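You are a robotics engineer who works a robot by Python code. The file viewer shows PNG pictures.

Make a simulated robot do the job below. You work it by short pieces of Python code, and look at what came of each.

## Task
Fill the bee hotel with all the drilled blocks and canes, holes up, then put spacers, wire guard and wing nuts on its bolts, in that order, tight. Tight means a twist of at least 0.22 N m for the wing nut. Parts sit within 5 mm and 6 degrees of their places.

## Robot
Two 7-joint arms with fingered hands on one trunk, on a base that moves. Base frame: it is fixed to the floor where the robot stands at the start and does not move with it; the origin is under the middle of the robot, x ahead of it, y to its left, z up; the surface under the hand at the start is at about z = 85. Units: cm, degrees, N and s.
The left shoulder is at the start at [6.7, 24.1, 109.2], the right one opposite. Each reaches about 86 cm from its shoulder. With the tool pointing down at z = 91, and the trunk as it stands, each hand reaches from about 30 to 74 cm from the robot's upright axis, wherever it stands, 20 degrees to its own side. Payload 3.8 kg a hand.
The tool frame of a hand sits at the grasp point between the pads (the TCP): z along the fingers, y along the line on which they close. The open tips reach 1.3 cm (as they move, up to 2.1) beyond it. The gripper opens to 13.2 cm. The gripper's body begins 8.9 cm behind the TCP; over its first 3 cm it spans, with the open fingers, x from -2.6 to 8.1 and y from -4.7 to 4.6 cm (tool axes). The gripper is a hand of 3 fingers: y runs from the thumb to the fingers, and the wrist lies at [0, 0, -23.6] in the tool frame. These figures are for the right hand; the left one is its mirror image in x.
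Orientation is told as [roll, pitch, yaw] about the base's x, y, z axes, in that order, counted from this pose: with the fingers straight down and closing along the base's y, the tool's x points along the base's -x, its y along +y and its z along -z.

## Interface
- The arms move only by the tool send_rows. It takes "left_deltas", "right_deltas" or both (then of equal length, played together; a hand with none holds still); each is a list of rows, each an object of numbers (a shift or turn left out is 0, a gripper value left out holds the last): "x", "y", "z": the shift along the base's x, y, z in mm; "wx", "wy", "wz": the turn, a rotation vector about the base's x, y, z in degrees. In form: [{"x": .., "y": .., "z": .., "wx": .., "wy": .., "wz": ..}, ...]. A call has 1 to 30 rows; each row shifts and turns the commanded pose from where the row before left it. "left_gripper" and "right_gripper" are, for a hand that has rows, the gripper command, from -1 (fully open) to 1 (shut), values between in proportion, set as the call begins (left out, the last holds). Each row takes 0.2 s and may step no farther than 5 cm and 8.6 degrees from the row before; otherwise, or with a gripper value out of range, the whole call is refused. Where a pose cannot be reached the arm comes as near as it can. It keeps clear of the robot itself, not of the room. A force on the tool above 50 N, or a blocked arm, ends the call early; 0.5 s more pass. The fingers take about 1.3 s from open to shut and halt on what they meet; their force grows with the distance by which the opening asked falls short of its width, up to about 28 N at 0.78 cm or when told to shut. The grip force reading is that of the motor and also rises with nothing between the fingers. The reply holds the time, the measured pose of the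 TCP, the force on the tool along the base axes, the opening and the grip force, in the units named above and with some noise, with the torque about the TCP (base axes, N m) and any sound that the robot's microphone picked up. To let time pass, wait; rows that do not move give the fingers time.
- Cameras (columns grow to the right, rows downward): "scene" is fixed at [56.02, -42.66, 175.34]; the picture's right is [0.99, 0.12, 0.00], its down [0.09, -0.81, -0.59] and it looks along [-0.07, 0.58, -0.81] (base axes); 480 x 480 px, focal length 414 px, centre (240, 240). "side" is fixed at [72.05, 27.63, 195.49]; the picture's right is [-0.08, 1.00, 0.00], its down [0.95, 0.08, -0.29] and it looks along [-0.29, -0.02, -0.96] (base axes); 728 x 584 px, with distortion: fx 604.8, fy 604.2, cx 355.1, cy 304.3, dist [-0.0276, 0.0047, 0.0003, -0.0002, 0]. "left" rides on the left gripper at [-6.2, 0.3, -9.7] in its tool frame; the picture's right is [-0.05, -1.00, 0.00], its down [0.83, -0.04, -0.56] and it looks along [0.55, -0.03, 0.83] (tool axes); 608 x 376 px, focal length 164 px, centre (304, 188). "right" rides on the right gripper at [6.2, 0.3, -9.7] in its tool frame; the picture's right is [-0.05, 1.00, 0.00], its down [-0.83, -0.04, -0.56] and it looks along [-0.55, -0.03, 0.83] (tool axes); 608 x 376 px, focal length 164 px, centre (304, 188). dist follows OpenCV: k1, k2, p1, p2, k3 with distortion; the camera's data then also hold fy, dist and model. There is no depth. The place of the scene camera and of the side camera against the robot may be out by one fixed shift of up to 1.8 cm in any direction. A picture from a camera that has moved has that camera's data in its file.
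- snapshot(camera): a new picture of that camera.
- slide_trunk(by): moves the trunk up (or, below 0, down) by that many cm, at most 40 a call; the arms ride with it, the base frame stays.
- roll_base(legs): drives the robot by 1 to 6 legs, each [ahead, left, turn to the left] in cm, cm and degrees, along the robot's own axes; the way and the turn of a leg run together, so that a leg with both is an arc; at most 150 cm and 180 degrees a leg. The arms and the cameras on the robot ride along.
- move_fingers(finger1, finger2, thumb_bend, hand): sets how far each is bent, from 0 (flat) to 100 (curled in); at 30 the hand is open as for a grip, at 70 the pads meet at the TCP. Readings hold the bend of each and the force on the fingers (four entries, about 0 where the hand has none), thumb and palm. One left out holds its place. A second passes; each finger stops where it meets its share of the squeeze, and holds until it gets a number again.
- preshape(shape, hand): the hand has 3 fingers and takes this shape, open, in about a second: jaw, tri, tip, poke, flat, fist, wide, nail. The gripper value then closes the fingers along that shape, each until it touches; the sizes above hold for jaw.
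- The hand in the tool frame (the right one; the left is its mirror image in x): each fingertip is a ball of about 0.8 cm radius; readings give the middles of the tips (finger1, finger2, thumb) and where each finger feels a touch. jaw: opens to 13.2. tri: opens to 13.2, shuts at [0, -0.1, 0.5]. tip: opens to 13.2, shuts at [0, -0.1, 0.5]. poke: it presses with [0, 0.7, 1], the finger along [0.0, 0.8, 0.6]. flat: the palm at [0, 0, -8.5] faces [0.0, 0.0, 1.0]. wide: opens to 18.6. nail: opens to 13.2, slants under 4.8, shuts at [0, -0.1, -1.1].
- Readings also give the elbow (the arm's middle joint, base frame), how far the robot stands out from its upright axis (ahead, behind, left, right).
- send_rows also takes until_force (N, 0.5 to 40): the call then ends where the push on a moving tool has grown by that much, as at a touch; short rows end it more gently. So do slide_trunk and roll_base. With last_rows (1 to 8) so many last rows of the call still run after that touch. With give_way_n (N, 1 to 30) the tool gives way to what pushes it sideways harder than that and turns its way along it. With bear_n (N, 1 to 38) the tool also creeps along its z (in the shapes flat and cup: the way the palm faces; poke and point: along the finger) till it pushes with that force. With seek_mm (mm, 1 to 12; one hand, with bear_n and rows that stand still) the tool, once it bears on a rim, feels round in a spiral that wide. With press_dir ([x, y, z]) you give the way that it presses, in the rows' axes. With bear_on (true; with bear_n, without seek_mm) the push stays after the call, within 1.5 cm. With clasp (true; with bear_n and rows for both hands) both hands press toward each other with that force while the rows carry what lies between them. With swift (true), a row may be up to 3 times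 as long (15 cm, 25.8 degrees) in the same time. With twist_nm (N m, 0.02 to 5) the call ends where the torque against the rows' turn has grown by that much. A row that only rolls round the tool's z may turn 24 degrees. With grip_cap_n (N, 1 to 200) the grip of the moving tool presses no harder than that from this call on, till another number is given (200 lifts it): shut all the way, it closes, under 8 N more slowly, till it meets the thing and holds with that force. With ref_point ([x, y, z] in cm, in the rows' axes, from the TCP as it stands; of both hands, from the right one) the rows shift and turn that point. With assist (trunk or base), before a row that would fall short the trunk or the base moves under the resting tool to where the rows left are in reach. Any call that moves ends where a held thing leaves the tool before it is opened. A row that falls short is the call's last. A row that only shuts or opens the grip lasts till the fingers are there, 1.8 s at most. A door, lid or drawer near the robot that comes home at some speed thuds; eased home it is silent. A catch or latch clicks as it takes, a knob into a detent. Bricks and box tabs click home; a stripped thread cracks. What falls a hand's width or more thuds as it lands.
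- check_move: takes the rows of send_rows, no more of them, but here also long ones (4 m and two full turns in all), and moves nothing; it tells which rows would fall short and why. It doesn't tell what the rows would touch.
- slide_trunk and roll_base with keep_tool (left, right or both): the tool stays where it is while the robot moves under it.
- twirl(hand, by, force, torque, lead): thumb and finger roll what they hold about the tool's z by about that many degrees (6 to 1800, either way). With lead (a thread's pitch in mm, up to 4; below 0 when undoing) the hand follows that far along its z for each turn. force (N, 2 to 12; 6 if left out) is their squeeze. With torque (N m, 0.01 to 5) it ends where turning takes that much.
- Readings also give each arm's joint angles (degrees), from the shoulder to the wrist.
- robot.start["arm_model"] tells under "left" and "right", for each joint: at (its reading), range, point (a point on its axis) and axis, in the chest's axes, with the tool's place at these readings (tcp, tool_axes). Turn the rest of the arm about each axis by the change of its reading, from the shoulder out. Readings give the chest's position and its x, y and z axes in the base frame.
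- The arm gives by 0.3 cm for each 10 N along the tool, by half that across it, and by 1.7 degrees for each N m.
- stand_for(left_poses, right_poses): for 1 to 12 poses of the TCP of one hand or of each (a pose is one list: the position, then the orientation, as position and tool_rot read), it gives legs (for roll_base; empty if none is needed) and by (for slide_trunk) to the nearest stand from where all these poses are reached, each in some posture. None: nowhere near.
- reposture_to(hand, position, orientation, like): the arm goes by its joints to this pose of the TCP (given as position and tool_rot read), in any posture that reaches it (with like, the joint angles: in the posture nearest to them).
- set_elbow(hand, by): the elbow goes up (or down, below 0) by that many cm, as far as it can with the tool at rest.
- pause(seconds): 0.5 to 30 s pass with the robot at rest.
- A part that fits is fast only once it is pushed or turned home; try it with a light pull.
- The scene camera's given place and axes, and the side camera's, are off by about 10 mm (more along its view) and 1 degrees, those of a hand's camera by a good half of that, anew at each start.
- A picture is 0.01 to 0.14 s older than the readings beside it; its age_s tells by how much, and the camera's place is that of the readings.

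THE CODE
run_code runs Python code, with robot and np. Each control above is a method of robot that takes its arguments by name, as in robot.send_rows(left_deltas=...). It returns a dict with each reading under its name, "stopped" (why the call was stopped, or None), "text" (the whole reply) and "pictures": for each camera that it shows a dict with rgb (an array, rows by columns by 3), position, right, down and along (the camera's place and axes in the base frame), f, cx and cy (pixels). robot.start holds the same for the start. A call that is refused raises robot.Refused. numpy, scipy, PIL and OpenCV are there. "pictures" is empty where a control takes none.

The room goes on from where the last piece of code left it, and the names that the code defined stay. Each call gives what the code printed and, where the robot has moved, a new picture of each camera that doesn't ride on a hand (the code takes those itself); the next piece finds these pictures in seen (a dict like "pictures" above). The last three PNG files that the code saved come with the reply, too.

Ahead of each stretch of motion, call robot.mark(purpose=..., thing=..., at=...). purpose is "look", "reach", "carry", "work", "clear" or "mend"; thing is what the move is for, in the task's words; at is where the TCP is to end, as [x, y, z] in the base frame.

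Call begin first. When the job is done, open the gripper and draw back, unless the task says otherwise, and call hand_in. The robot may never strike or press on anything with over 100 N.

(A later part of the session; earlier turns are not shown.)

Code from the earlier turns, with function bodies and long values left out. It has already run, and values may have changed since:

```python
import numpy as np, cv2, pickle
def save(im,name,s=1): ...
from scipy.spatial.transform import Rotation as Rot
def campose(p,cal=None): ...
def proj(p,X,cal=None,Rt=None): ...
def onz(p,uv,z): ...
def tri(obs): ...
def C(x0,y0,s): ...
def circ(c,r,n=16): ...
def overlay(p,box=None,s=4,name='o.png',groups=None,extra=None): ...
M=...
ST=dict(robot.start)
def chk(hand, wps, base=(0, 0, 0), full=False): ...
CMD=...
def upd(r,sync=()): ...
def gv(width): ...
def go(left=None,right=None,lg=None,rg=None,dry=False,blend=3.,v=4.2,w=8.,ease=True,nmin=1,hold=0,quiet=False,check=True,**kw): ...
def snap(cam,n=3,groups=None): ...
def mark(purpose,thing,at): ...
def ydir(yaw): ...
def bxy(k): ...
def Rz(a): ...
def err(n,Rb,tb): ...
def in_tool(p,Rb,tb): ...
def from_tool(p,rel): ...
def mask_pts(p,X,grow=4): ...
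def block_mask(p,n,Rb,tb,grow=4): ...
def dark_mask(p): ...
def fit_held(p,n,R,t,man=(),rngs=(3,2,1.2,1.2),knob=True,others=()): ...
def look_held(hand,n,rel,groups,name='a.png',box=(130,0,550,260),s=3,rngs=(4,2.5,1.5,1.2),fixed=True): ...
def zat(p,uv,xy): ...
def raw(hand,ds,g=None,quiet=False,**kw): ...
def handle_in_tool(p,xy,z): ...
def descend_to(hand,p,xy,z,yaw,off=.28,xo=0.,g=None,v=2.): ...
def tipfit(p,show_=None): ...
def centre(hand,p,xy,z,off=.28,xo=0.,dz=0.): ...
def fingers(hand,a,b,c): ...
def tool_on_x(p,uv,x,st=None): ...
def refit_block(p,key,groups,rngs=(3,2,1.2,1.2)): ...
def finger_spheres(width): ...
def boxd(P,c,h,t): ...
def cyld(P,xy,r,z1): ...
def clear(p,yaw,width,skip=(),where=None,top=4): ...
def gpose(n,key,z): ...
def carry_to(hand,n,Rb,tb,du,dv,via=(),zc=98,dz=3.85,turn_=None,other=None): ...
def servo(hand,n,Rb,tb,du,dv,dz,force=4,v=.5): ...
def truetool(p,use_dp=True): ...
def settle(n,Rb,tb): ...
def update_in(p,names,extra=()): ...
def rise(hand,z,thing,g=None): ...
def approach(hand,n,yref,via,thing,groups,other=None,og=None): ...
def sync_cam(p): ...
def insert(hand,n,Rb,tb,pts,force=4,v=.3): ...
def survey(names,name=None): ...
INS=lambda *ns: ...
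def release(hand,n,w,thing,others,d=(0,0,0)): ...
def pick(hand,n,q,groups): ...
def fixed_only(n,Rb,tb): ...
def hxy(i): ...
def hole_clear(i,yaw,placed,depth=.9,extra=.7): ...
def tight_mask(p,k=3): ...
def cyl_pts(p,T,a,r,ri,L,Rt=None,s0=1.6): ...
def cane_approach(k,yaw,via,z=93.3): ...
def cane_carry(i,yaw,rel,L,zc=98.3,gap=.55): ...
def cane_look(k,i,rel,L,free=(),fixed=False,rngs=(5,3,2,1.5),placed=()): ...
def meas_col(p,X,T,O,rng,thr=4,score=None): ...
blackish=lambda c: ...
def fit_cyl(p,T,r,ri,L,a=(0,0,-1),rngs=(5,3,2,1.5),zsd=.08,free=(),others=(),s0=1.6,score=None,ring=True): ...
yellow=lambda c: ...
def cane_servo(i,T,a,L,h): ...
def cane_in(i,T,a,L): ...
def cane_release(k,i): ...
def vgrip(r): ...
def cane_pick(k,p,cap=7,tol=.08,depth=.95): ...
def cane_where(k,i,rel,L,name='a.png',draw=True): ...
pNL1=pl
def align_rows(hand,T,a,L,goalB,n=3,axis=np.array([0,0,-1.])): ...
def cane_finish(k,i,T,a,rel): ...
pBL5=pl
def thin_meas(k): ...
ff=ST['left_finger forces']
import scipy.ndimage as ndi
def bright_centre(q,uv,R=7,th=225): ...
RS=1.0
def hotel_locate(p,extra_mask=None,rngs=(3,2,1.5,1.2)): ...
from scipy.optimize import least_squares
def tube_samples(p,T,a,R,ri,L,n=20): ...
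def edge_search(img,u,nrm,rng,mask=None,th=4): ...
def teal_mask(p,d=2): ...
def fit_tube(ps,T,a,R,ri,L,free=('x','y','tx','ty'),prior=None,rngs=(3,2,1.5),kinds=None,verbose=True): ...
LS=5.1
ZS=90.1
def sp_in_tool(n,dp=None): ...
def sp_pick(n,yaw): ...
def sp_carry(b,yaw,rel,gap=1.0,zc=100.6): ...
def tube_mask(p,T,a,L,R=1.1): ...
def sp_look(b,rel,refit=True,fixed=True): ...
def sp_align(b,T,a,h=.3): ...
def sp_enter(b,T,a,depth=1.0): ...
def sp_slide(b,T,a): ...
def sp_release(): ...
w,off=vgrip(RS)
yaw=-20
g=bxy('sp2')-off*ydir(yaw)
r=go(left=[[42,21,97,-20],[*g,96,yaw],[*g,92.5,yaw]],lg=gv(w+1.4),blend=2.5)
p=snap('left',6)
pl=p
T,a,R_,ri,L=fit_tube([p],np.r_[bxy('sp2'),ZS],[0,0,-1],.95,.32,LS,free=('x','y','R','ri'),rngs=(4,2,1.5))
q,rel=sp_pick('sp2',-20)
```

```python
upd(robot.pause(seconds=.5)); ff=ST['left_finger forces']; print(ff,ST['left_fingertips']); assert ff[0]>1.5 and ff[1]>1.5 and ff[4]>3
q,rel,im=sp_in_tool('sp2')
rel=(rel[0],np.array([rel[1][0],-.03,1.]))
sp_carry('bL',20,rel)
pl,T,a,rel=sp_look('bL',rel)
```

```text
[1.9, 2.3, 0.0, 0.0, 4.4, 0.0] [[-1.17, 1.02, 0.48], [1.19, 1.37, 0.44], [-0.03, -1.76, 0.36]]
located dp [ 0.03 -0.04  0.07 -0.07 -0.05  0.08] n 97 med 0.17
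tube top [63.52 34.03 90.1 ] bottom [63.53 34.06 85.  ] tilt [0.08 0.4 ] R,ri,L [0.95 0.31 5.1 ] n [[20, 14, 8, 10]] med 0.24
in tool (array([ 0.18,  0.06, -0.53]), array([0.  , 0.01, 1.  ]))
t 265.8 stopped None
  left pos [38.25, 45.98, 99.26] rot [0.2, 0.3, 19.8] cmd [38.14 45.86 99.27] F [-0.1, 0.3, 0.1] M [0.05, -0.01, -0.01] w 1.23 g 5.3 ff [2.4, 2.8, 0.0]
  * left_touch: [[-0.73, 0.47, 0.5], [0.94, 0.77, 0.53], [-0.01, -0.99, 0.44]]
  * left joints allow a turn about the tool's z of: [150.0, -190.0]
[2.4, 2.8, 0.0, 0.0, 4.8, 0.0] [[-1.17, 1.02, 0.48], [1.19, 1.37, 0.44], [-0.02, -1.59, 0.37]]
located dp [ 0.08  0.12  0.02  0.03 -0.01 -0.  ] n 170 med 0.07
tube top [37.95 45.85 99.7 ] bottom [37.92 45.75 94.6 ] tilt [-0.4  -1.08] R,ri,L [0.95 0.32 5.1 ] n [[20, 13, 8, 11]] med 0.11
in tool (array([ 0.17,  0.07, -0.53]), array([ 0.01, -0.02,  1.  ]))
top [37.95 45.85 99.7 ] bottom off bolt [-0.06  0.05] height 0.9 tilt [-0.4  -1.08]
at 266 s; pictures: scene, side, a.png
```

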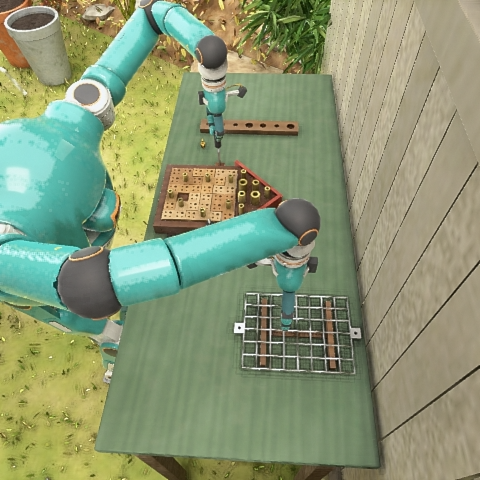

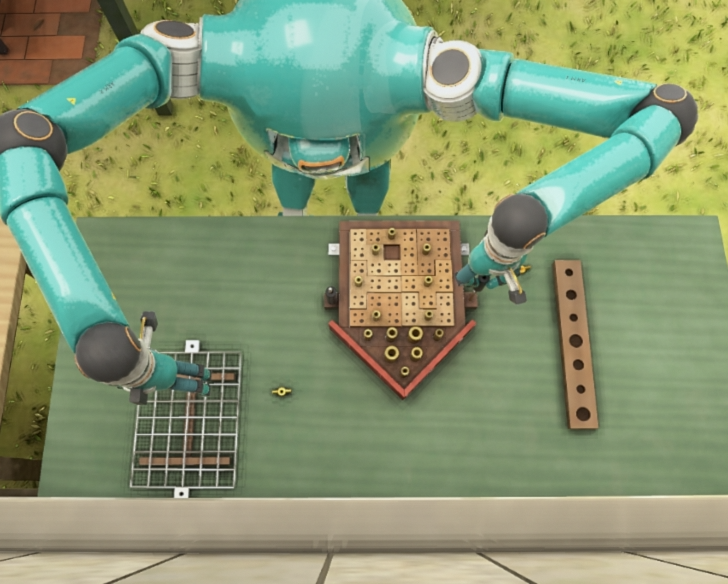

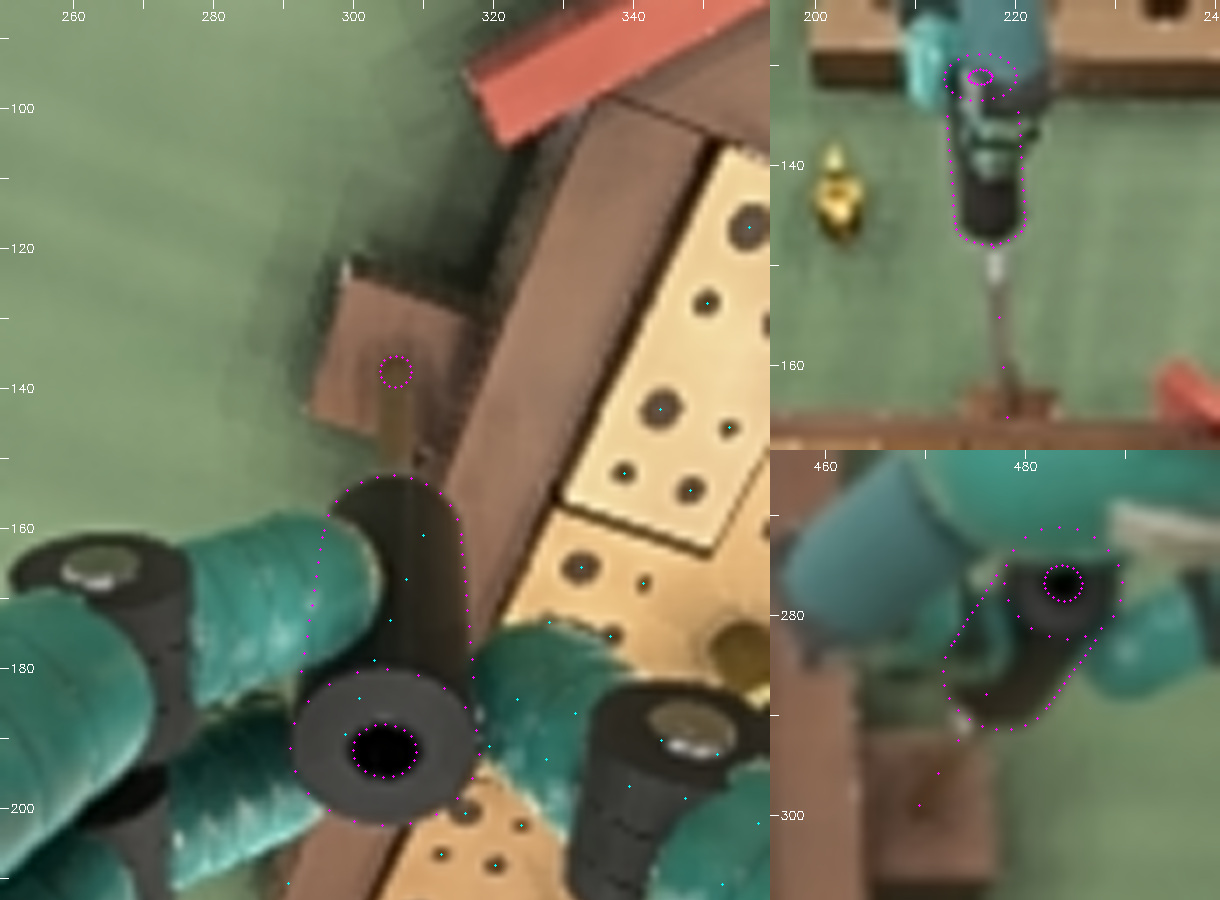

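```python
sp_align('bL',T,a)
pl,T,a,rel=sp_look('bL',rel,fixed=False)
assert np.linalg.norm((T+a*LS)[:2]-bxy('bL'))<.25
r=sp_enter('bL',T,a)
pl,T,a,rel2=sp_look('bL',rel)
```

```text
align [ 0.02 -0.14 -0.6 ] [ 1.08 -0.4   0.  ]
located dp [ 0.08  0.13 -0.01 -0.03  0.05  0.07] n 170 med 0.06
tube top [38.11 45.72 99.2 ] bottom [38.11 45.73 94.1 ] tilt [0.04 0.1 ] R,ri,L [0.95 0.32 5.1 ] n [[20, 12, 8, 11]] med 0.1
in tool (array([ 0.18,  0.08, -0.53]), array([ 0.01, -0.02,  1.  ]))
top [38.11 45.72 99.2 ] bottom off bolt [0.14 0.03] height 0.4 tilt [0.04 0.1 ]
t 268.7 stopped None
  left pos [38.09, 45.78, 97.08] rot [1.0, -0.5, 19.8] cmd [38.16 45.69 97.27] F [0.1, -0.2, 0.0] M [-0.04, 0.01, 0.02] w 1.23 g 5.3 ff [2.5, 2.8, 0.0]
  * left_touch: [[-0.73, 0.54, 0.49], [0.95, 0.69, 0.54], [0.03, -1.01, 0.31]]
  * left joints allow a turn about the tool's z of: [150.0, -180.0]
  tips [[-1.17, 1.02, 0.48], [1.19, 1.37, 0.44], [-0.02, -1.59, 0.37]] [69.0, 67.0, 65.0] [2.5, 2.8, 0.0, 0.1, 4.8, 0.1]
located dp [ 0.19  0.03  0.02  0.06 -0.11  0.1 ] n 167 med 0.07
tube top [37.92 45.67 97.74] bottom [37.92 45.67 92.64] tilt [0.01 0.  ] R,ri,L [0.95 0.32 5.1 ] n [[20, 12, 8, 11]] med 0.12
in tool (array([ 0.18,  0.08, -0.53]), array([ 0.01, -0.02,  1.  ]))
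top [37.92 45.67 97.74] bottom off bolt [-0.06 -0.03] height -1.06 tilt [0.01 0.  ]
at 269 s; pictures: scene, side, a.png
```

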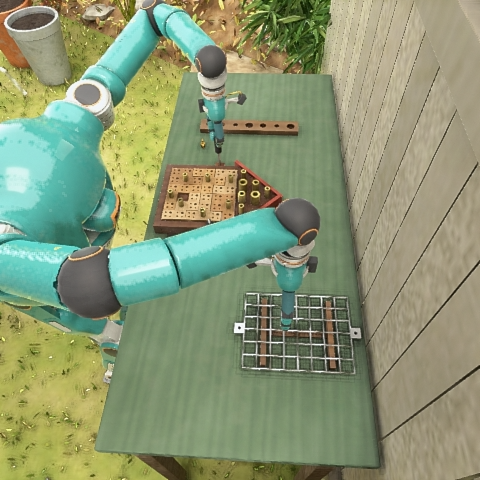

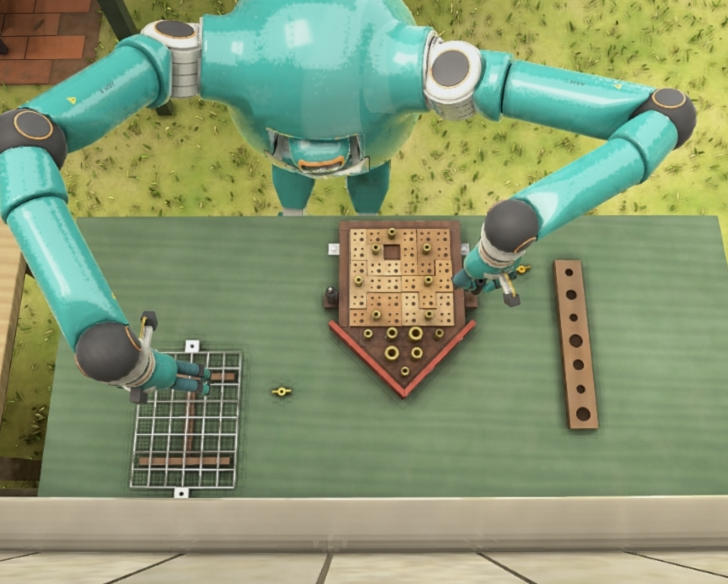

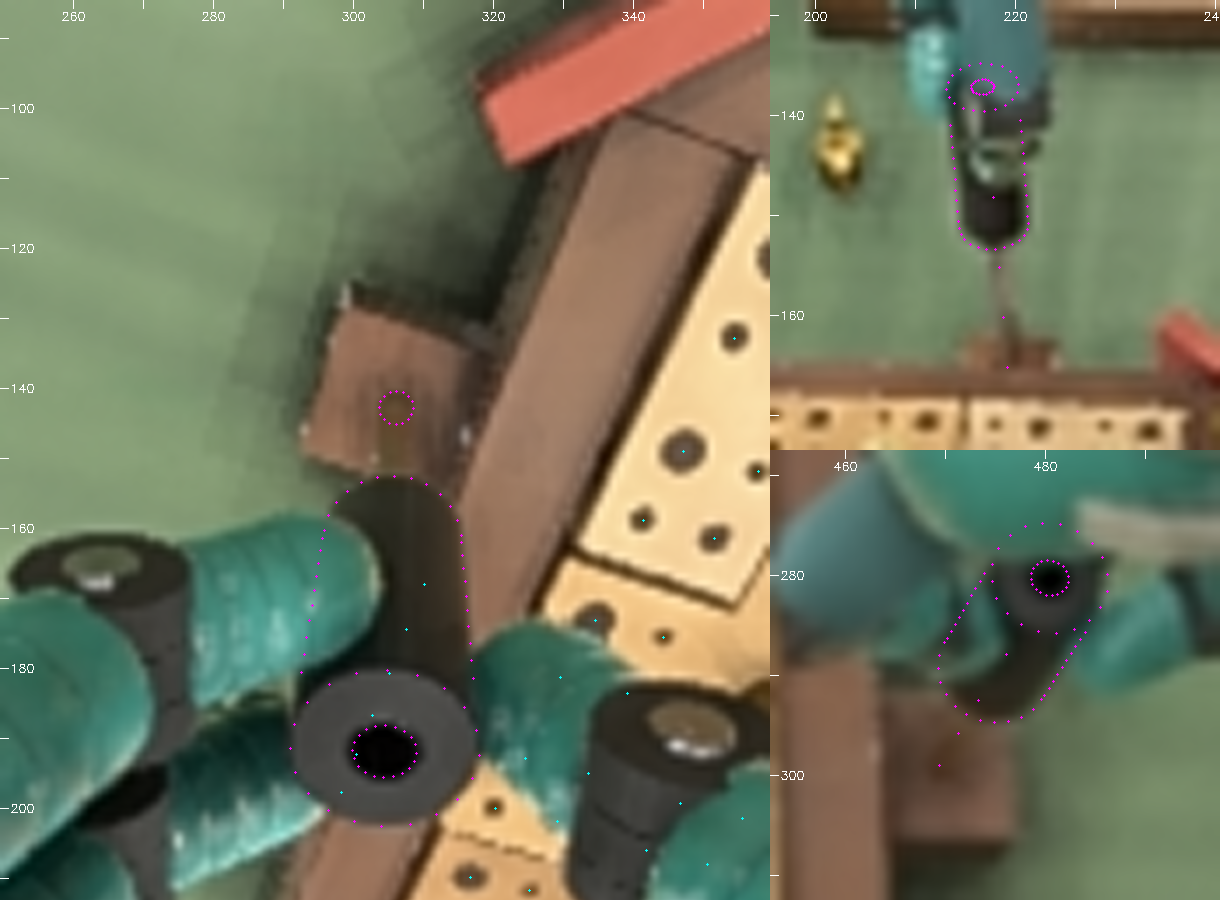

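```python
r=sp_slide('bL',T,a)
pl,T,a,rel2=sp_look('bL',rel); pBL8=pl
pg=snap('right',8); overlay(pg,(0,0,608,376),2,'b.png',[],np.array([[*bxy(n),87.05] for n in('g1','g2')]))
```

```text
t 271.9 stopped None
  left pos [38.22, 45.83, 91.52] rot [1.0, -0.5, 19.8] cmd [38.17 45.7  91.47] F [0.6, 0.0, -0.3] M [0.0, 0.03, 0.0] w 1.24 g 6.2 ff [2.5, 2.8, 0.0]
  * left_touch: [[-0.67, 0.51, 0.48], [0.86, 0.76, 0.48], [0.03, -1.0, 0.41]]
  * left joints allow a turn about the tool's z of: [150.0, -180.0]
  tips [[-1.17, 1.02, 0.48], [1.19, 1.37, 0.44], [-0.02, -1.59, 0.37]] [69.0, 67.0, 65.0] [2.5, 2.8, 0.0, 0.0, 4.9, 0.1]
located dp [ 0.07  0.07  0.05 -0.   -0.05  0.18] n 180 med 0.08
tube top [38.1  45.82 92.11] bottom [38.06 45.7  87.02] tilt [-0.43 -1.37] R,ri,L [0.95 0.32 5.1 ] n [[20, 13, 8, 12]] med 0.66
in tool (array([ 0.11,  0.14, -0.53]), array([ 0.02, -0.04,  1.  ]))
top [38.1  45.82 92.11] bottom off bolt [0.09 0.  ] height -6.68 tilt [-0.43 -1.37]
at 272 s; pictures: scene, side, a.png, b.png
```

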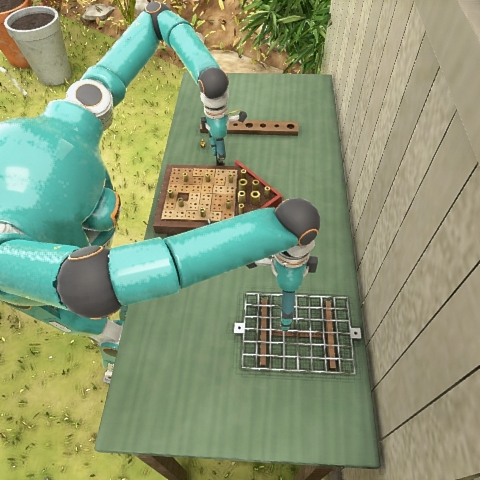

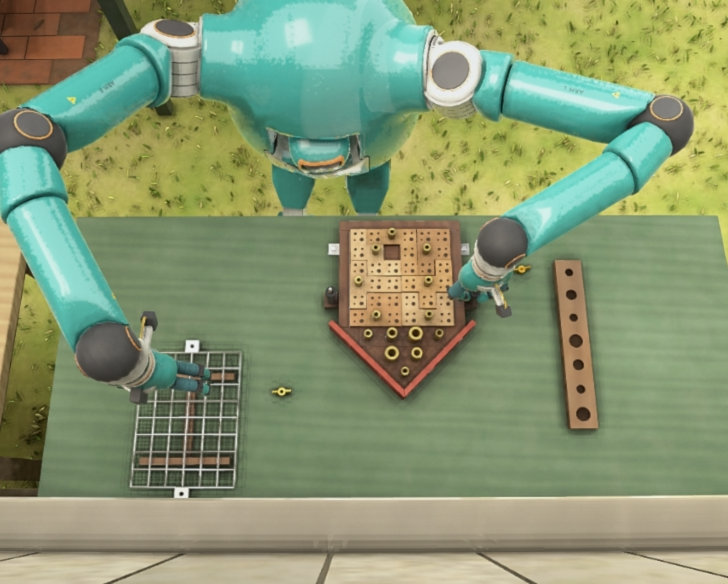

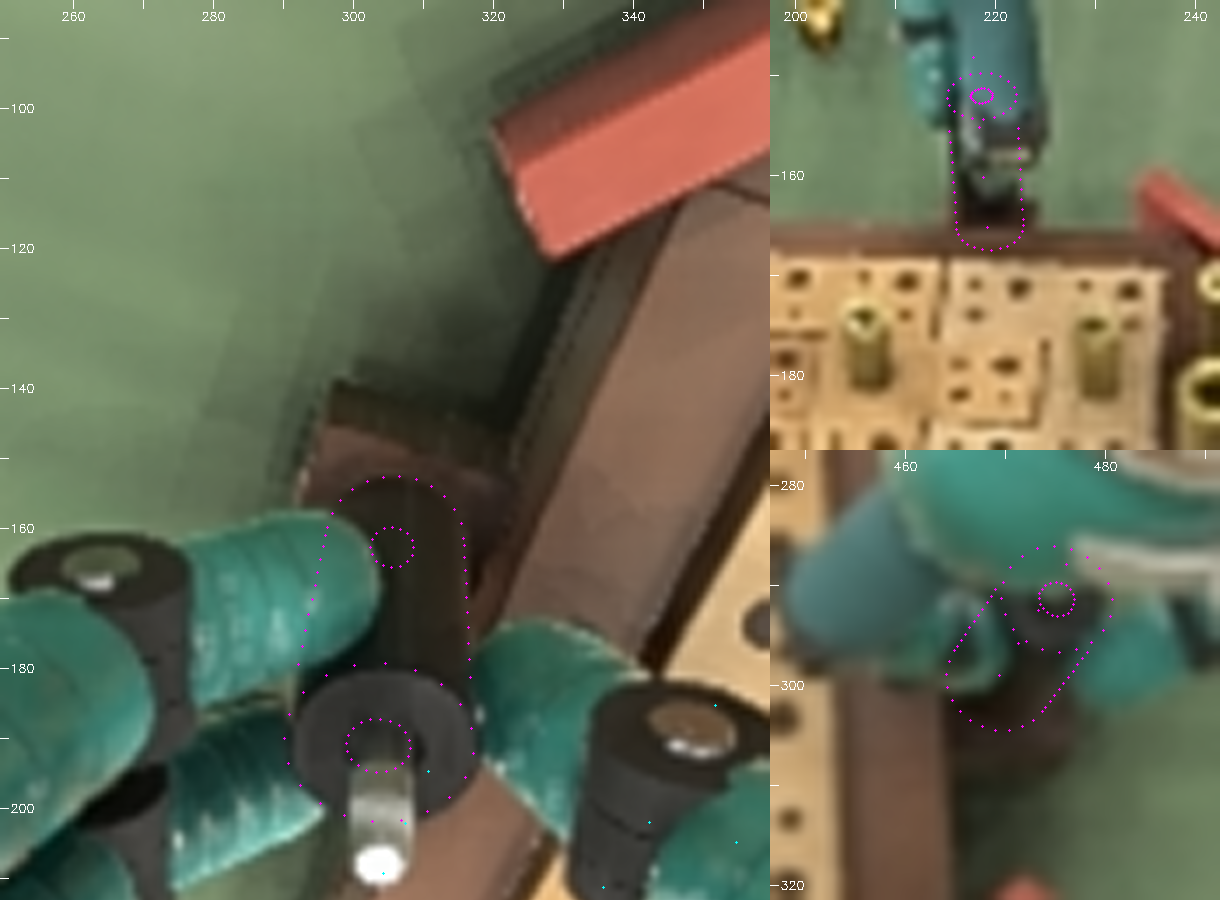

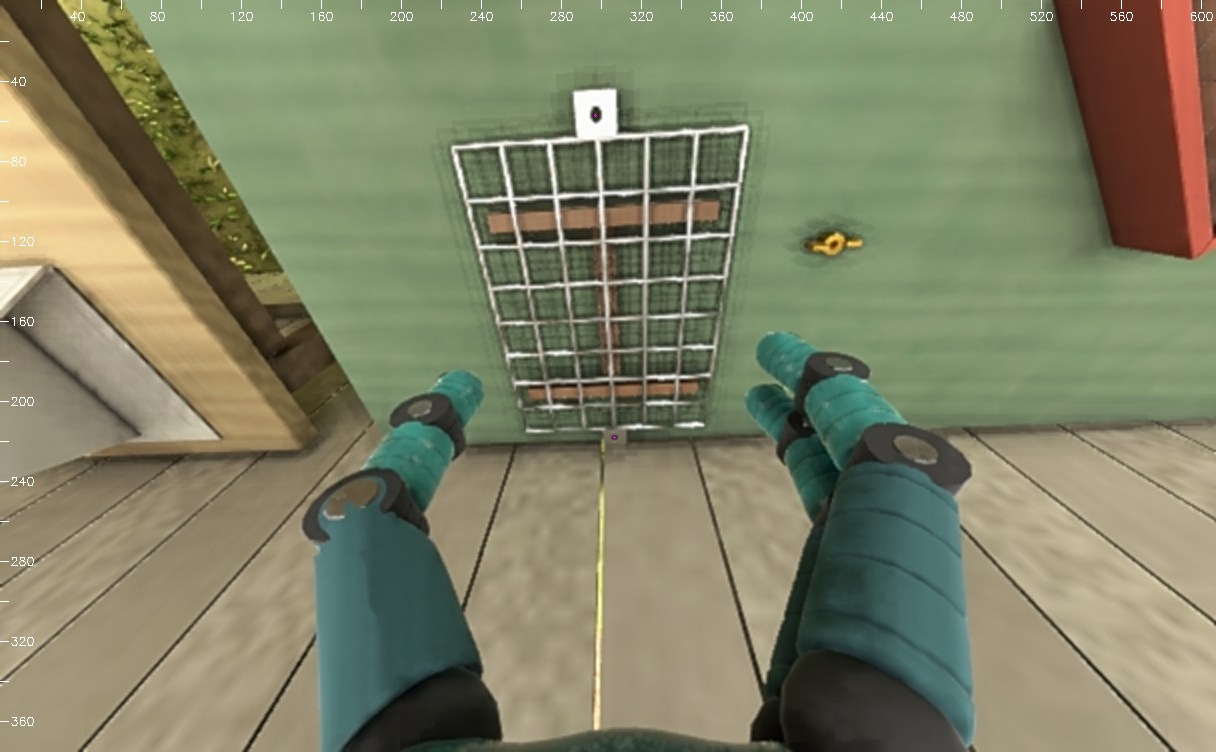

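```python
overlay(pg,(215,35,385,230),7,'a.png',[])
s=snap('scene',6); sd=snap('side',6)
im1=overlay(s,(228,285,368,380),7,None,[]); im2=overlay(sd,(122,335,252,503),4,None,[])
h=min(len(im1),len(im2)); save(np.hstack([im1[:h],im2[:h]]),'b.png')
im=[overlay(pg,(397,105,437,137),14,None,[]),overlay(pNL1,(360,146,400,178),14,None,[]),overlay(pBL5,(335,222,375,254),14,None,[])]
save(np.hstack(im),'c.png')
```

```text
at 272 s; pictures: a.png, b.png, c.png
```

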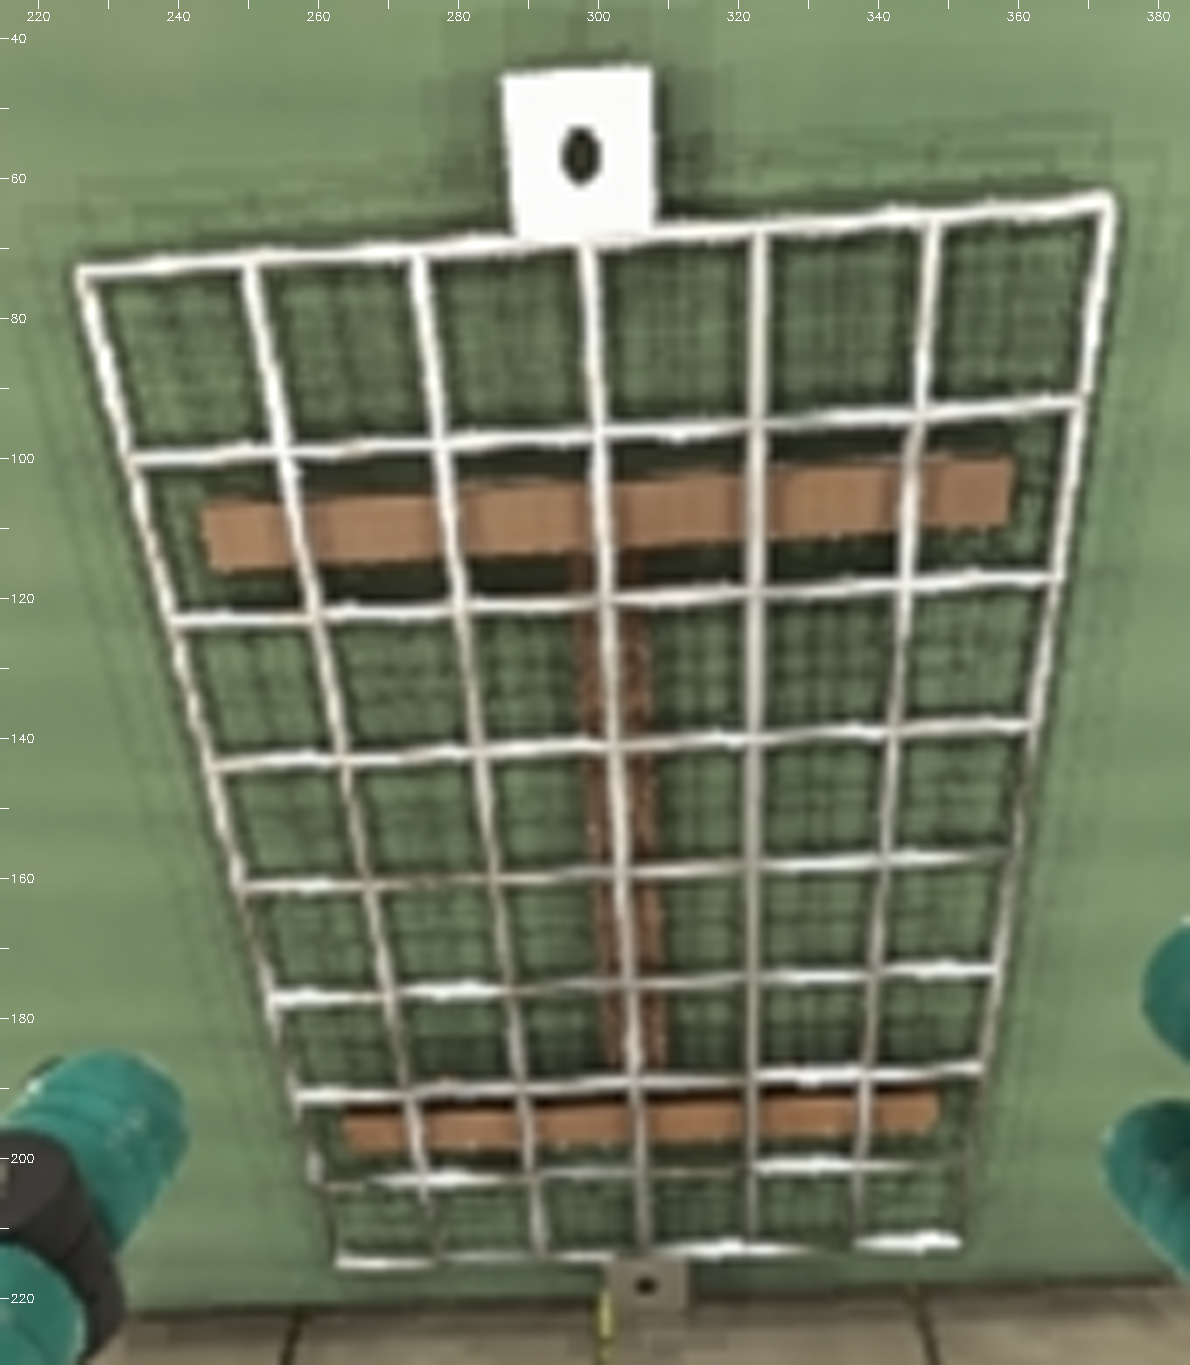

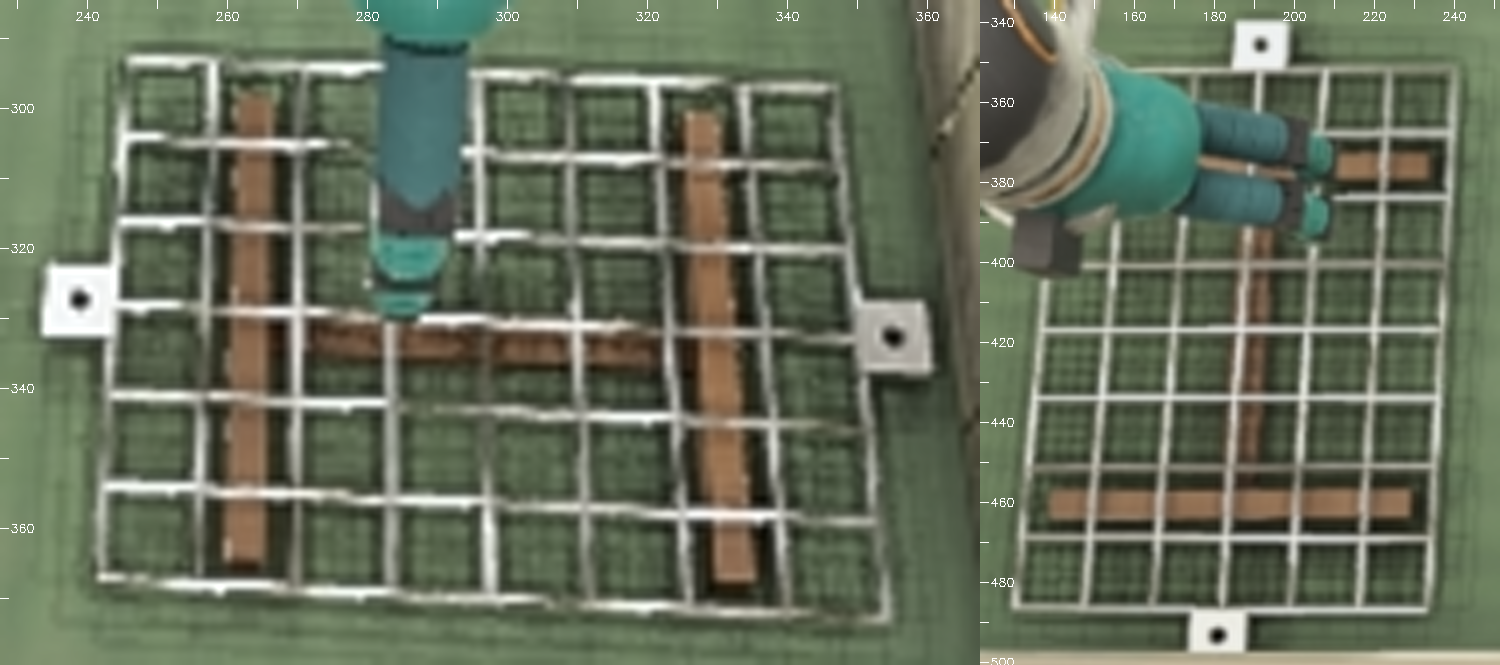

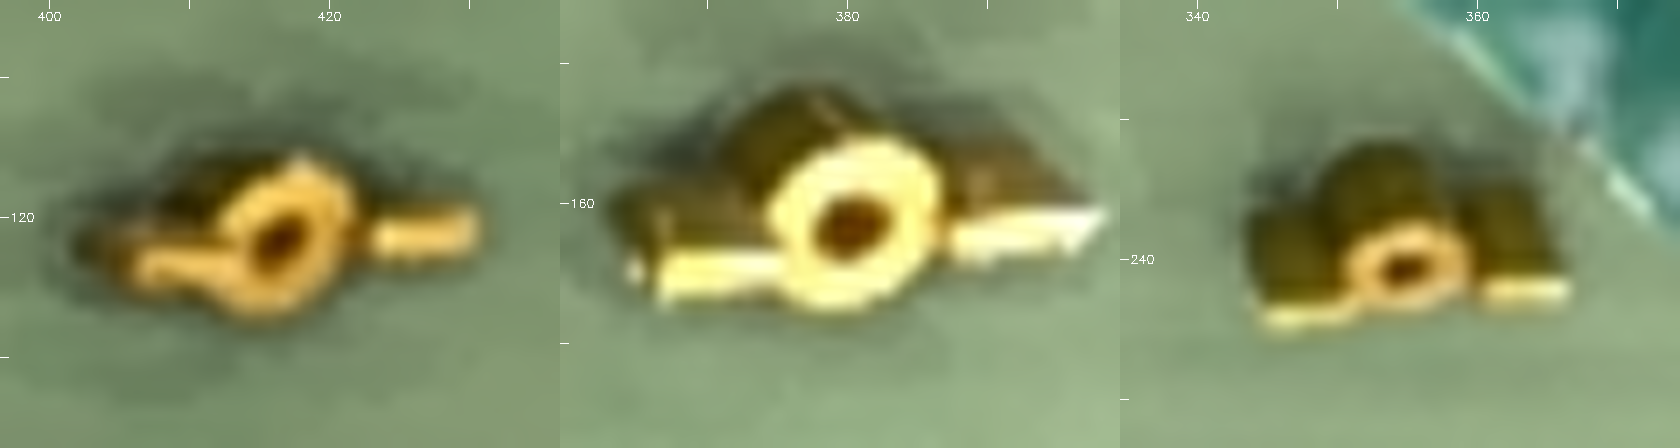

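```python
GD=dict(sx=2.85,sy=2.85,dz=0.,ht=0.0,hx=13.0)
def guard_samples(G=GD):
    P=[];D=[]
    for j in range(-3,4):
        for i in range(-4,4):
            for f in(.3,.5,.7): P.append([(i+f)*G['sx'],j*G['sy'],0]); D.append([1,0,0])
    for i in range(-4,5):
        for j in range(-3,3):
            for f in(.3,.5,.7): P.append([i*G['sx'],(j+f)*G['sy'],G['dz']]); D.append([0,1,0])
    return np.array(P,float),np.array(D,float)
def ridge_search(img,u,nrm,rng,wpx,mask=None,th=10):
    s=np.arange(-rng-4,rng+4.01,.25); xy=u[:,None,:]+s[None,:,None]*nrm[:,None,:]
    V=ndi.map_coordinates(img,[xy[...,1],xy[...,0]],order=1,mode='nearest'); out=np.full(len(u),np.nan); core=abs(s)<=rng
    for i in range(len(u)):
        sg=max(.6,wpx[i]/2.2)*4; g=ndi.gaussian_filter1d(V[i],sg)-ndi.gaussian_filter1d(V[i],sg*2.5); gi=np.where(core,g,-1e9); j=np.argmax(gi)
        if g[j]<th or not(core[j-1] and core[j+1]): continue
        out[i]=s[j]+.25*.5*(g[j-1]-g[j+1])/(g[j-1]-2*g[j]+g[j+1]-1e-9)
    if mask is not None:
        bad=ndi.map_coordinates(mask.astype(float),[u[:,1],u[:,0]],order=1,mode='nearest')>.2; out[bad]=np.nan
    out[(u[:,0]<4)|(u[:,1]<4)|(u[:,0]>img.shape[1]-5)|(u[:,1]>img.shape[0]-5)]=np.nan
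    return out
def hole_blob(p,X,r=.38):
    u=proj(p,X); H,W=p['rgb'].shape[:2]
    if not(4<u[0]<W-5 and 4<u[1]<H-5): return None
    ring=proj(p,np.c_[circ(X[:2],r*2.1)[0],np.full(16,X[2])]); import cv2
    m=np.zeros((H*4,W*4),np.uint8); cv2.fillConvexPoly(m,((ring+.5)*4).astype(np.int32),1); m=m.reshape(H,4,W,4).mean((1,3))
    g=p['rgb'].astype(float).mean(2); hi=np.percentile(g[m>.5],70); lo=g[m>.5].min(); w=np.clip((hi-g)/(hi-lo+1e-6)-.25,0,1)*m; yy,xx=np.mgrid[:H,:W]
    return np.array([(w*xx).sum(),(w*yy).sum()])/w.sum()
def fit_guard(ps,t,R,free=('x','y','z','wx','wy','wz'),rngs=(3,2,1.5),holes=(),prior=None,G=GD,verbose=True):
    names=['x','y','z','wx','wy','wz','sx','sy','dz','ht','hx']; v=np.r_[t,0,0,0,[G[k] for k in names[6:]]]; v0=v.copy(); idx=[names.index(n) for n in free]
    sd=dict(x=1,y=1,z=1,wx=5,wy=5,wz=5,sx=.2,sy=.2,dz=.3,ht=.3,hx=.2); sd.update(prior or {}); sd=np.array([sd[n] for n in free])
    def unp(v): return v[:3],Rot.from_rotvec(np.radians(v[3:6])).as_matrix()@R,dict(zip(names[6:],v[6:]))
    def pts(v):
        t,R_,G_=unp(v); P,D=guard_samples(G_); return t+P@R_.T,D@R_.T,t+np.array([[-G_['hx'],0,G_['ht']],[G_['hx'],0,G_['ht']]])@R_.T
    imgs=[p['rgb'].astype(float)[...,[0,2]].min(2) for p in ps]
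    for rng in rngs:
        obs=[]; P,D,Hh=pts(v)
        for p,img in zip(ps,imgs):
            u=proj(p,P); tt=proj(p,P+.05*D)-u; tt/=np.linalg.norm(tt,axis=1)[:,None]; nr=np.c_[-tt[:,1],tt[:,0]]; Rc,c=campose(p); dep=(P-c)@Rc[:,2]
            o=ridge_search(img,u,nr,rng,.3*p['f']/np.maximum(dep,1),p.get('gmask')); o[dep<2]=np.nan; obs.append((np.isfinite(o),u+np.nan_to_num(o)[:,None]*nr,nr))
        ho=[(ip,k,hole_blob(ps[ip],Hh[k])) for ip,k in holes]; ho=[h for h in ho if h[2] is not None]
        def res(x):
            w=v.copy(); w[idx]=x; P,D,Hh=pts(w); out=[(((proj(p,P)-uo)*nr).sum(1))[ok]/.3 for p,(ok,uo,nr) in zip(ps,obs)]
            return np.concatenate(out+[(proj(ps[ip],Hh[k])-uo)/.08 for ip,k,uo in ho]+[(x-v0[idx])/sd])
        s=least_squares(res,v[idx],loss='soft_l1'); v[idx]=s.x
    t,R_,G_=unp(v); P,D,Hh=pts(v)
    if verbose:
        print('guard',t,'rpy',Rot.from_matrix(R_).as_euler('xyz',degrees=True),{k:round(float(x),3) for k,x in G_.items() if k in free},'n',[int(o[0].sum()) for o in obs],'med',[round(float(np.median(abs(((proj(p,P)-uo)*nr).sum(1))[ok])),2) if ok.any() else None for p,(ok,uo,nr) in zip(ps,obs)],'holes',[(proj(ps[ip],Hh[k])-uo).round(2) for ip,k,uo in ho])
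    return t,R_,G_,np.vstack([P,Hh])
for q in(pg,s,sd): q['gmask']=teal_mask(q,3)
pg['dp']=np.zeros(6)
t0=np.r_[(bxy('g1')+bxy('g2'))/2,87.0]; R0=Rot.from_euler('z',4.3,degrees=True).as_matrix()
tG,RG,G_,X=fit_guard([pg,s,sd],t0,R0,free=('x','y','z','wx','wy','wz','sx','sy','dz','ht','hx'),holes=[(i,k) for i in range(3) for k in range(2)])
overlay(pg,(215,35,385,230),6,'a.png',[],X)
```

```text
guard [63.7  -4.23 86.83] rpy [ 0.32 -0.01  4.26] {'sx': 2.985, 'sy': 3.003, 'dz': 0.055, 'ht': 0.223, 'hx': 13.055} n [302, 290, 265] med [0.23, 0.16, 0.17] holes [array([-0.23,  0.04]), array([-0.21, -0.23]), array([-0.2 , -0.11]), array([ 0.17, -0.17]), array([ 0.2 , -0.06]), array([ 0.01, -0.08])]
at 272 s; pictures: a.png
```

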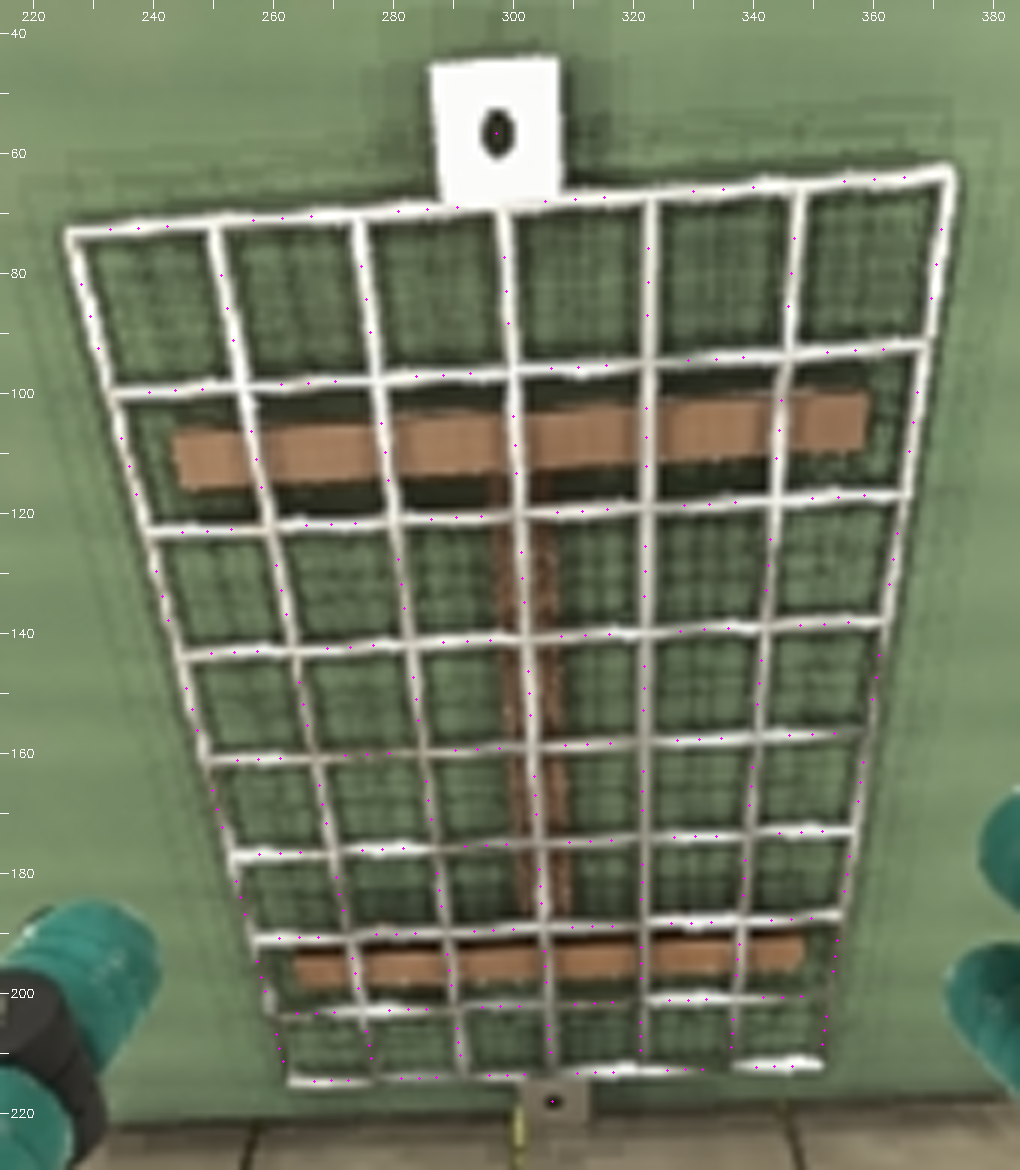

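```python
GD.update(sx=3.0,sy=3.0,dz=0.,ht=.2,hx=13.0)
tG,RG,G_,X=fit_guard([pg,s,sd],tG,Rot.from_euler('z',4.27,degrees=True).as_matrix(),free=('x','y','z','wz'),holes=[(i,k) for i in range(3) for k in range(2)])
c2=C(360,146,14); c3=C(335,222,14); c1=C(397,105,14)
H=tri([(pNL1,c2(293,227)),(pBL5,c3(285,269))]); A=tri([(pNL1,c2(100,277)),(pBL5,c3(142,319))]); B=tri([(pNL1,c2(535,228)),(pBL5,c3(448,291))])
print(H,A,B,np.linalg.norm(A-B),np.degrees(np.arctan2(*(A-B)[1::-1])),(A+B)/2)
ND=dict(R=.7,h=1.2,ri=.3,span=1.8,t=.15,z0=.4,z1=1.6)
def nut_pts(b,R,N=ND):
    P=[]
    for t in np.linspace(0,2*np.pi,20,endpoint=False):
        c=np.array([np.cos(t),np.sin(t),0]); P+= [c*N['R'],c*N['R']+[0,0,N['h']],c*N['ri']+[0,0,N['h']]]
    for sg in(1,-1):
        for x in np.linspace(N['R'],N['span'],6):
            for y in(-N['t'],N['t']): P+=[[sg*x,y,N['z1']],[sg*x,y,N['z0']]]
    return b+np.array(P)@R.T
Rn=Rot.from_euler('z',np.degrees(np.arctan2(*(A-B)[1::-1])),degrees=True).as_matrix(); Y=nut_pts(np.r_[H[:2],85],Rn)
a1=onz(pg,c1(135,268),A[2]); b1=onz(pg,c1(478,230),A[2]); h1=onz(pg,c1(283,241),H[2]); print(h1,a1,b1,np.degrees(np.arctan2(*(b1-a1)[1::-1])))
Y2=nut_pts(np.r_[h1[:2],85],Rot.from_euler('z',np.degrees(np.arctan2(*(b1-a1)[1::-1])),degrees=True).as_matrix())
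im=[overlay(pg,(397,105,437,137),14,None,[],Y2),overlay(pNL1,(360,146,400,178),14,None,[],Y),overlay(pBL5,(335,222,375,254),14,None,[],Y)]
save(np.hstack(im),'c.png')
```

```text
guard [63.71 -4.23 86.84] rpy [0.   0.   4.23] {} n [302, 290, 268] med [0.26, 0.21, 0.22] holes [array([-0.1 ,  0.75]), array([-0.23, -0.46]), array([ 0.09, -0.11]), array([-0.05, -0.12]), array([0.25, 0.3 ]), array([ 0.04, -0.33])]
[30.81 55.69 86.25] [30.41 57.35 86.79] [31.22 54.08 86.71] 3.3707870742042187 103.8233201145539 [30.82 55.71 86.75]
[57.69 12.24 86.25] [57.88 10.47 86.79] [57.43 13.82 86.79] 97.59976667066843
at 272 s; pictures: c.png
```

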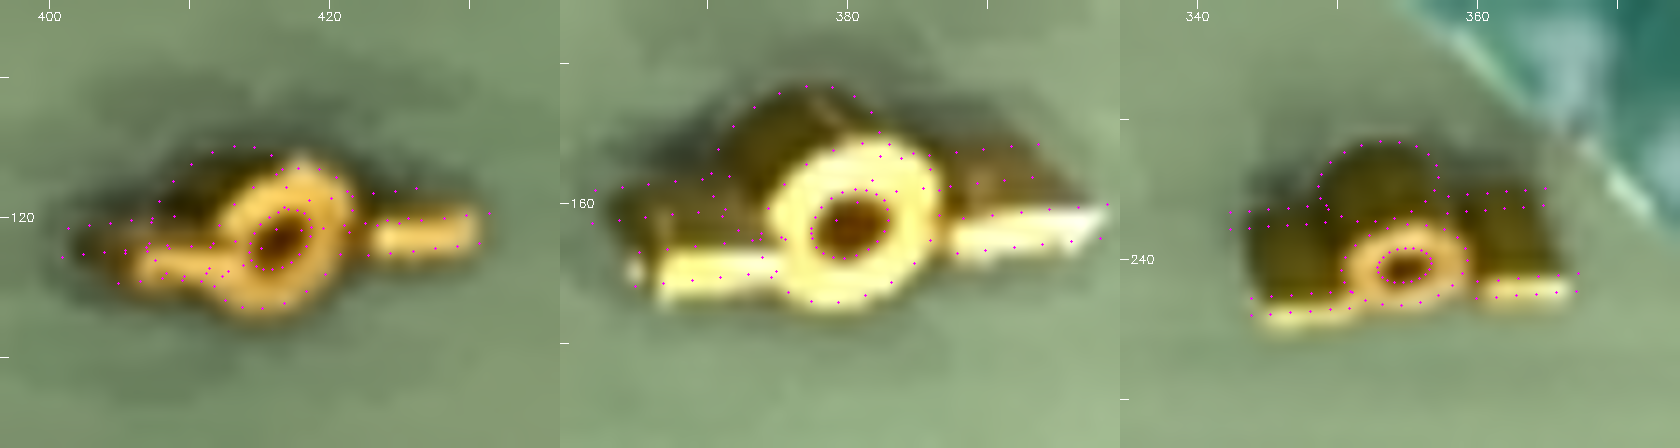

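```python
NUT=dict(L=dict(b=np.array([30.81,55.70,85.]),t=103.8),R=dict(b=np.array([57.7,12.15,85.]),t=97.6))
sp_release()
mark('reach','wing nut',[32.5,55.5,96])
r=go(left=[[37,48.5,96.8,35],[32.5,55.5,96,103.8]],lg=gv(2.2),blend=2.0); assert not r['stopped']
p=snap('left',6); hotel_locate(p); pLw=p
X=np.vstack([nut_pts(NUT['L']['b'],Rot.from_euler('z',NUT['L']['t'],degrees=True).as_matrix())]+[np.c_[circ(bxy('bL'),r_)[0],np.full(16,z)] for r_,z in((1,92.1),(.3,93.7))])
overlay(p,(220,100,420,330),5,'a.png',extra=X)
```

```text
None 2.24 [0.0, 0.0, 0.0, 0.0, 0.0, 0.0]
Traceback (most recent call last):
  File "code123", line 4, in <module>
    r=go(left=[[37,48.5,96.8,35],[32.5,55.5,96,103.8]],lg=gv(2.2),blend=2.0); assert not r['stopped']
RuntimeError: left hand would fall short: row 7, 8, 9, 10, 11, 12, 13, 14, 15, 16, 17, 18, 19, 20, 21 (row 7: joint 3, 6 at its end (1 is at the shoulder); short by 0.1 cm and 8.0 degrees; another posture of the arm reaches the last pose; with assist the robot looks for a place from which the rows are in reach)
left fingertips at the last pose, as now bent (base frame): [[30.9, 53.9, 96.4], [30.2, 56.2, 96.4], [34.3, 56.3, 96.3]]
at 274 s; pictures: scene, side
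```

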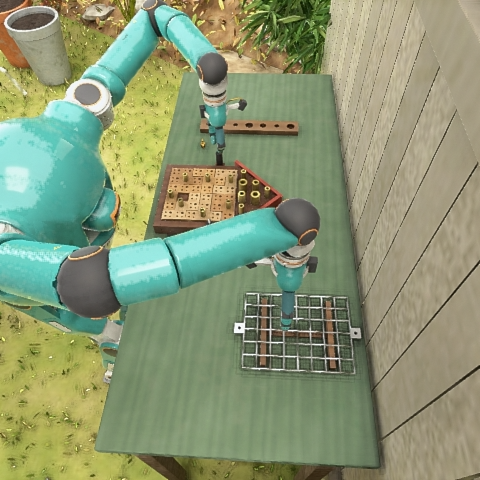

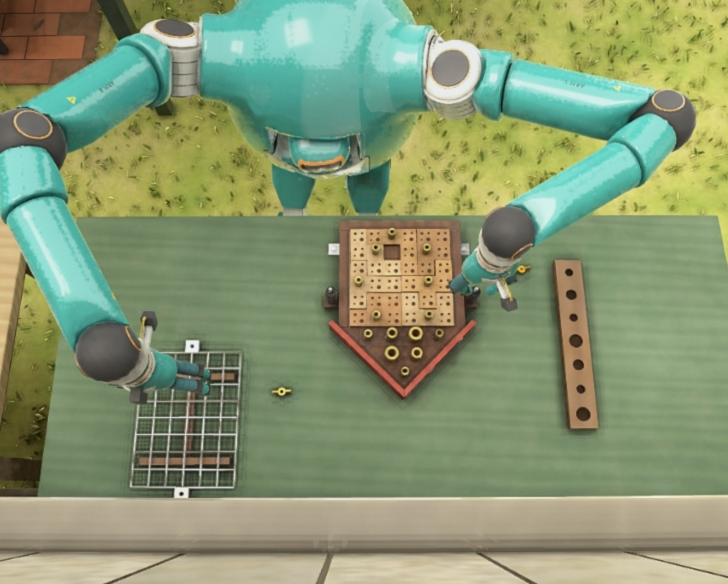

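```python
for wps in ([[32.5,55.5,96,103.8]],[[32.5,55.5,96,20]],[[30.8,55.5,92,103.8]],[[30.8,55.5,86.5,103.8]],[[30.8,55.5,86.5,20]],[[30.8,55.5,86.5,-76.2]],[[36,55.5,96,103.8]],[[38,57,96,103.8]],[[38,57,96,103.8],[30.8,55.5,90,103.8],[30.8,55.5,86.5,103.8]],[[38.2,45.7,96,103.8]],[[38.2,45.7,96,190]],[[38.2,45.7,96,-120]]):
    print(wps,chk('left',wps))
try: print(go(left=[[37,48.5,96.8,35],[32.5,55.5,96,103.8]],blend=2.0,dry=True))
except Exception as e: print(e)
```

```text
[[32.5, 55.5, 96, 103.8]] ok
[[32.5, 55.5, 96, 20]] ok
[[30.8, 55.5, 92, 103.8]] ok
[[30.8, 55.5, 86.5, 103.8]] ok
[[30.8, 55.5, 86.5, 20]] ok
[[30.8, 55.5, 86.5, -76.2]] ok
[[36, 55.5, 96, 103.8]] ok
[[38, 57, 96, 103.8]] ok
[[38, 57, 96, 103.8], [30.8, 55.5, 90, 103.8], [30.8, 55.5, 86.5, 103.8]] ok
[[38.2, 45.7, 96, 103.8]] ok
[[38.2, 45.7, 96, 190]] ok
[[38.2, 45.7, 96, -120]] ok
43 rows left hand would fall short: row 7, 8, 9, 10, 11, 12, 13, 14, 15, 16, 17, 18, 19, 20, 21 (row 7: joint 3, 6 at its end (1 is at the shoulder); short by 0.1 cm and 8.0 degrees; another posture of the arm reaches the last pose; with assist the robot looks for a place from which the rows are in reach)
left fingertips at the last pose, as now bent (base frame): [[30.9, 53.9, 96.4], [30.2, 56.2, 96.4], [34.3, 56.3, 96.3]]
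left hand would fall short: row 7, 8, 9, 10, 11, 12, 13, 14, 15, 16, 17, 18, 19, 20, 21 (row 7: joint 3, 6 at its end (1 is at the shoulder); short by 0.1 cm and 8.0 degrees; another posture of the arm reaches the last pose; with assist the robot looks for a place from which the rows are in reach)
left fingertips at the last pose, as now bent (base frame): [[30.9, 53.9, 96.4], [30.2, 56.2, 96.4], [34.3, 56.3, 96.3]]
at 274 s; pictures: scene, side
```

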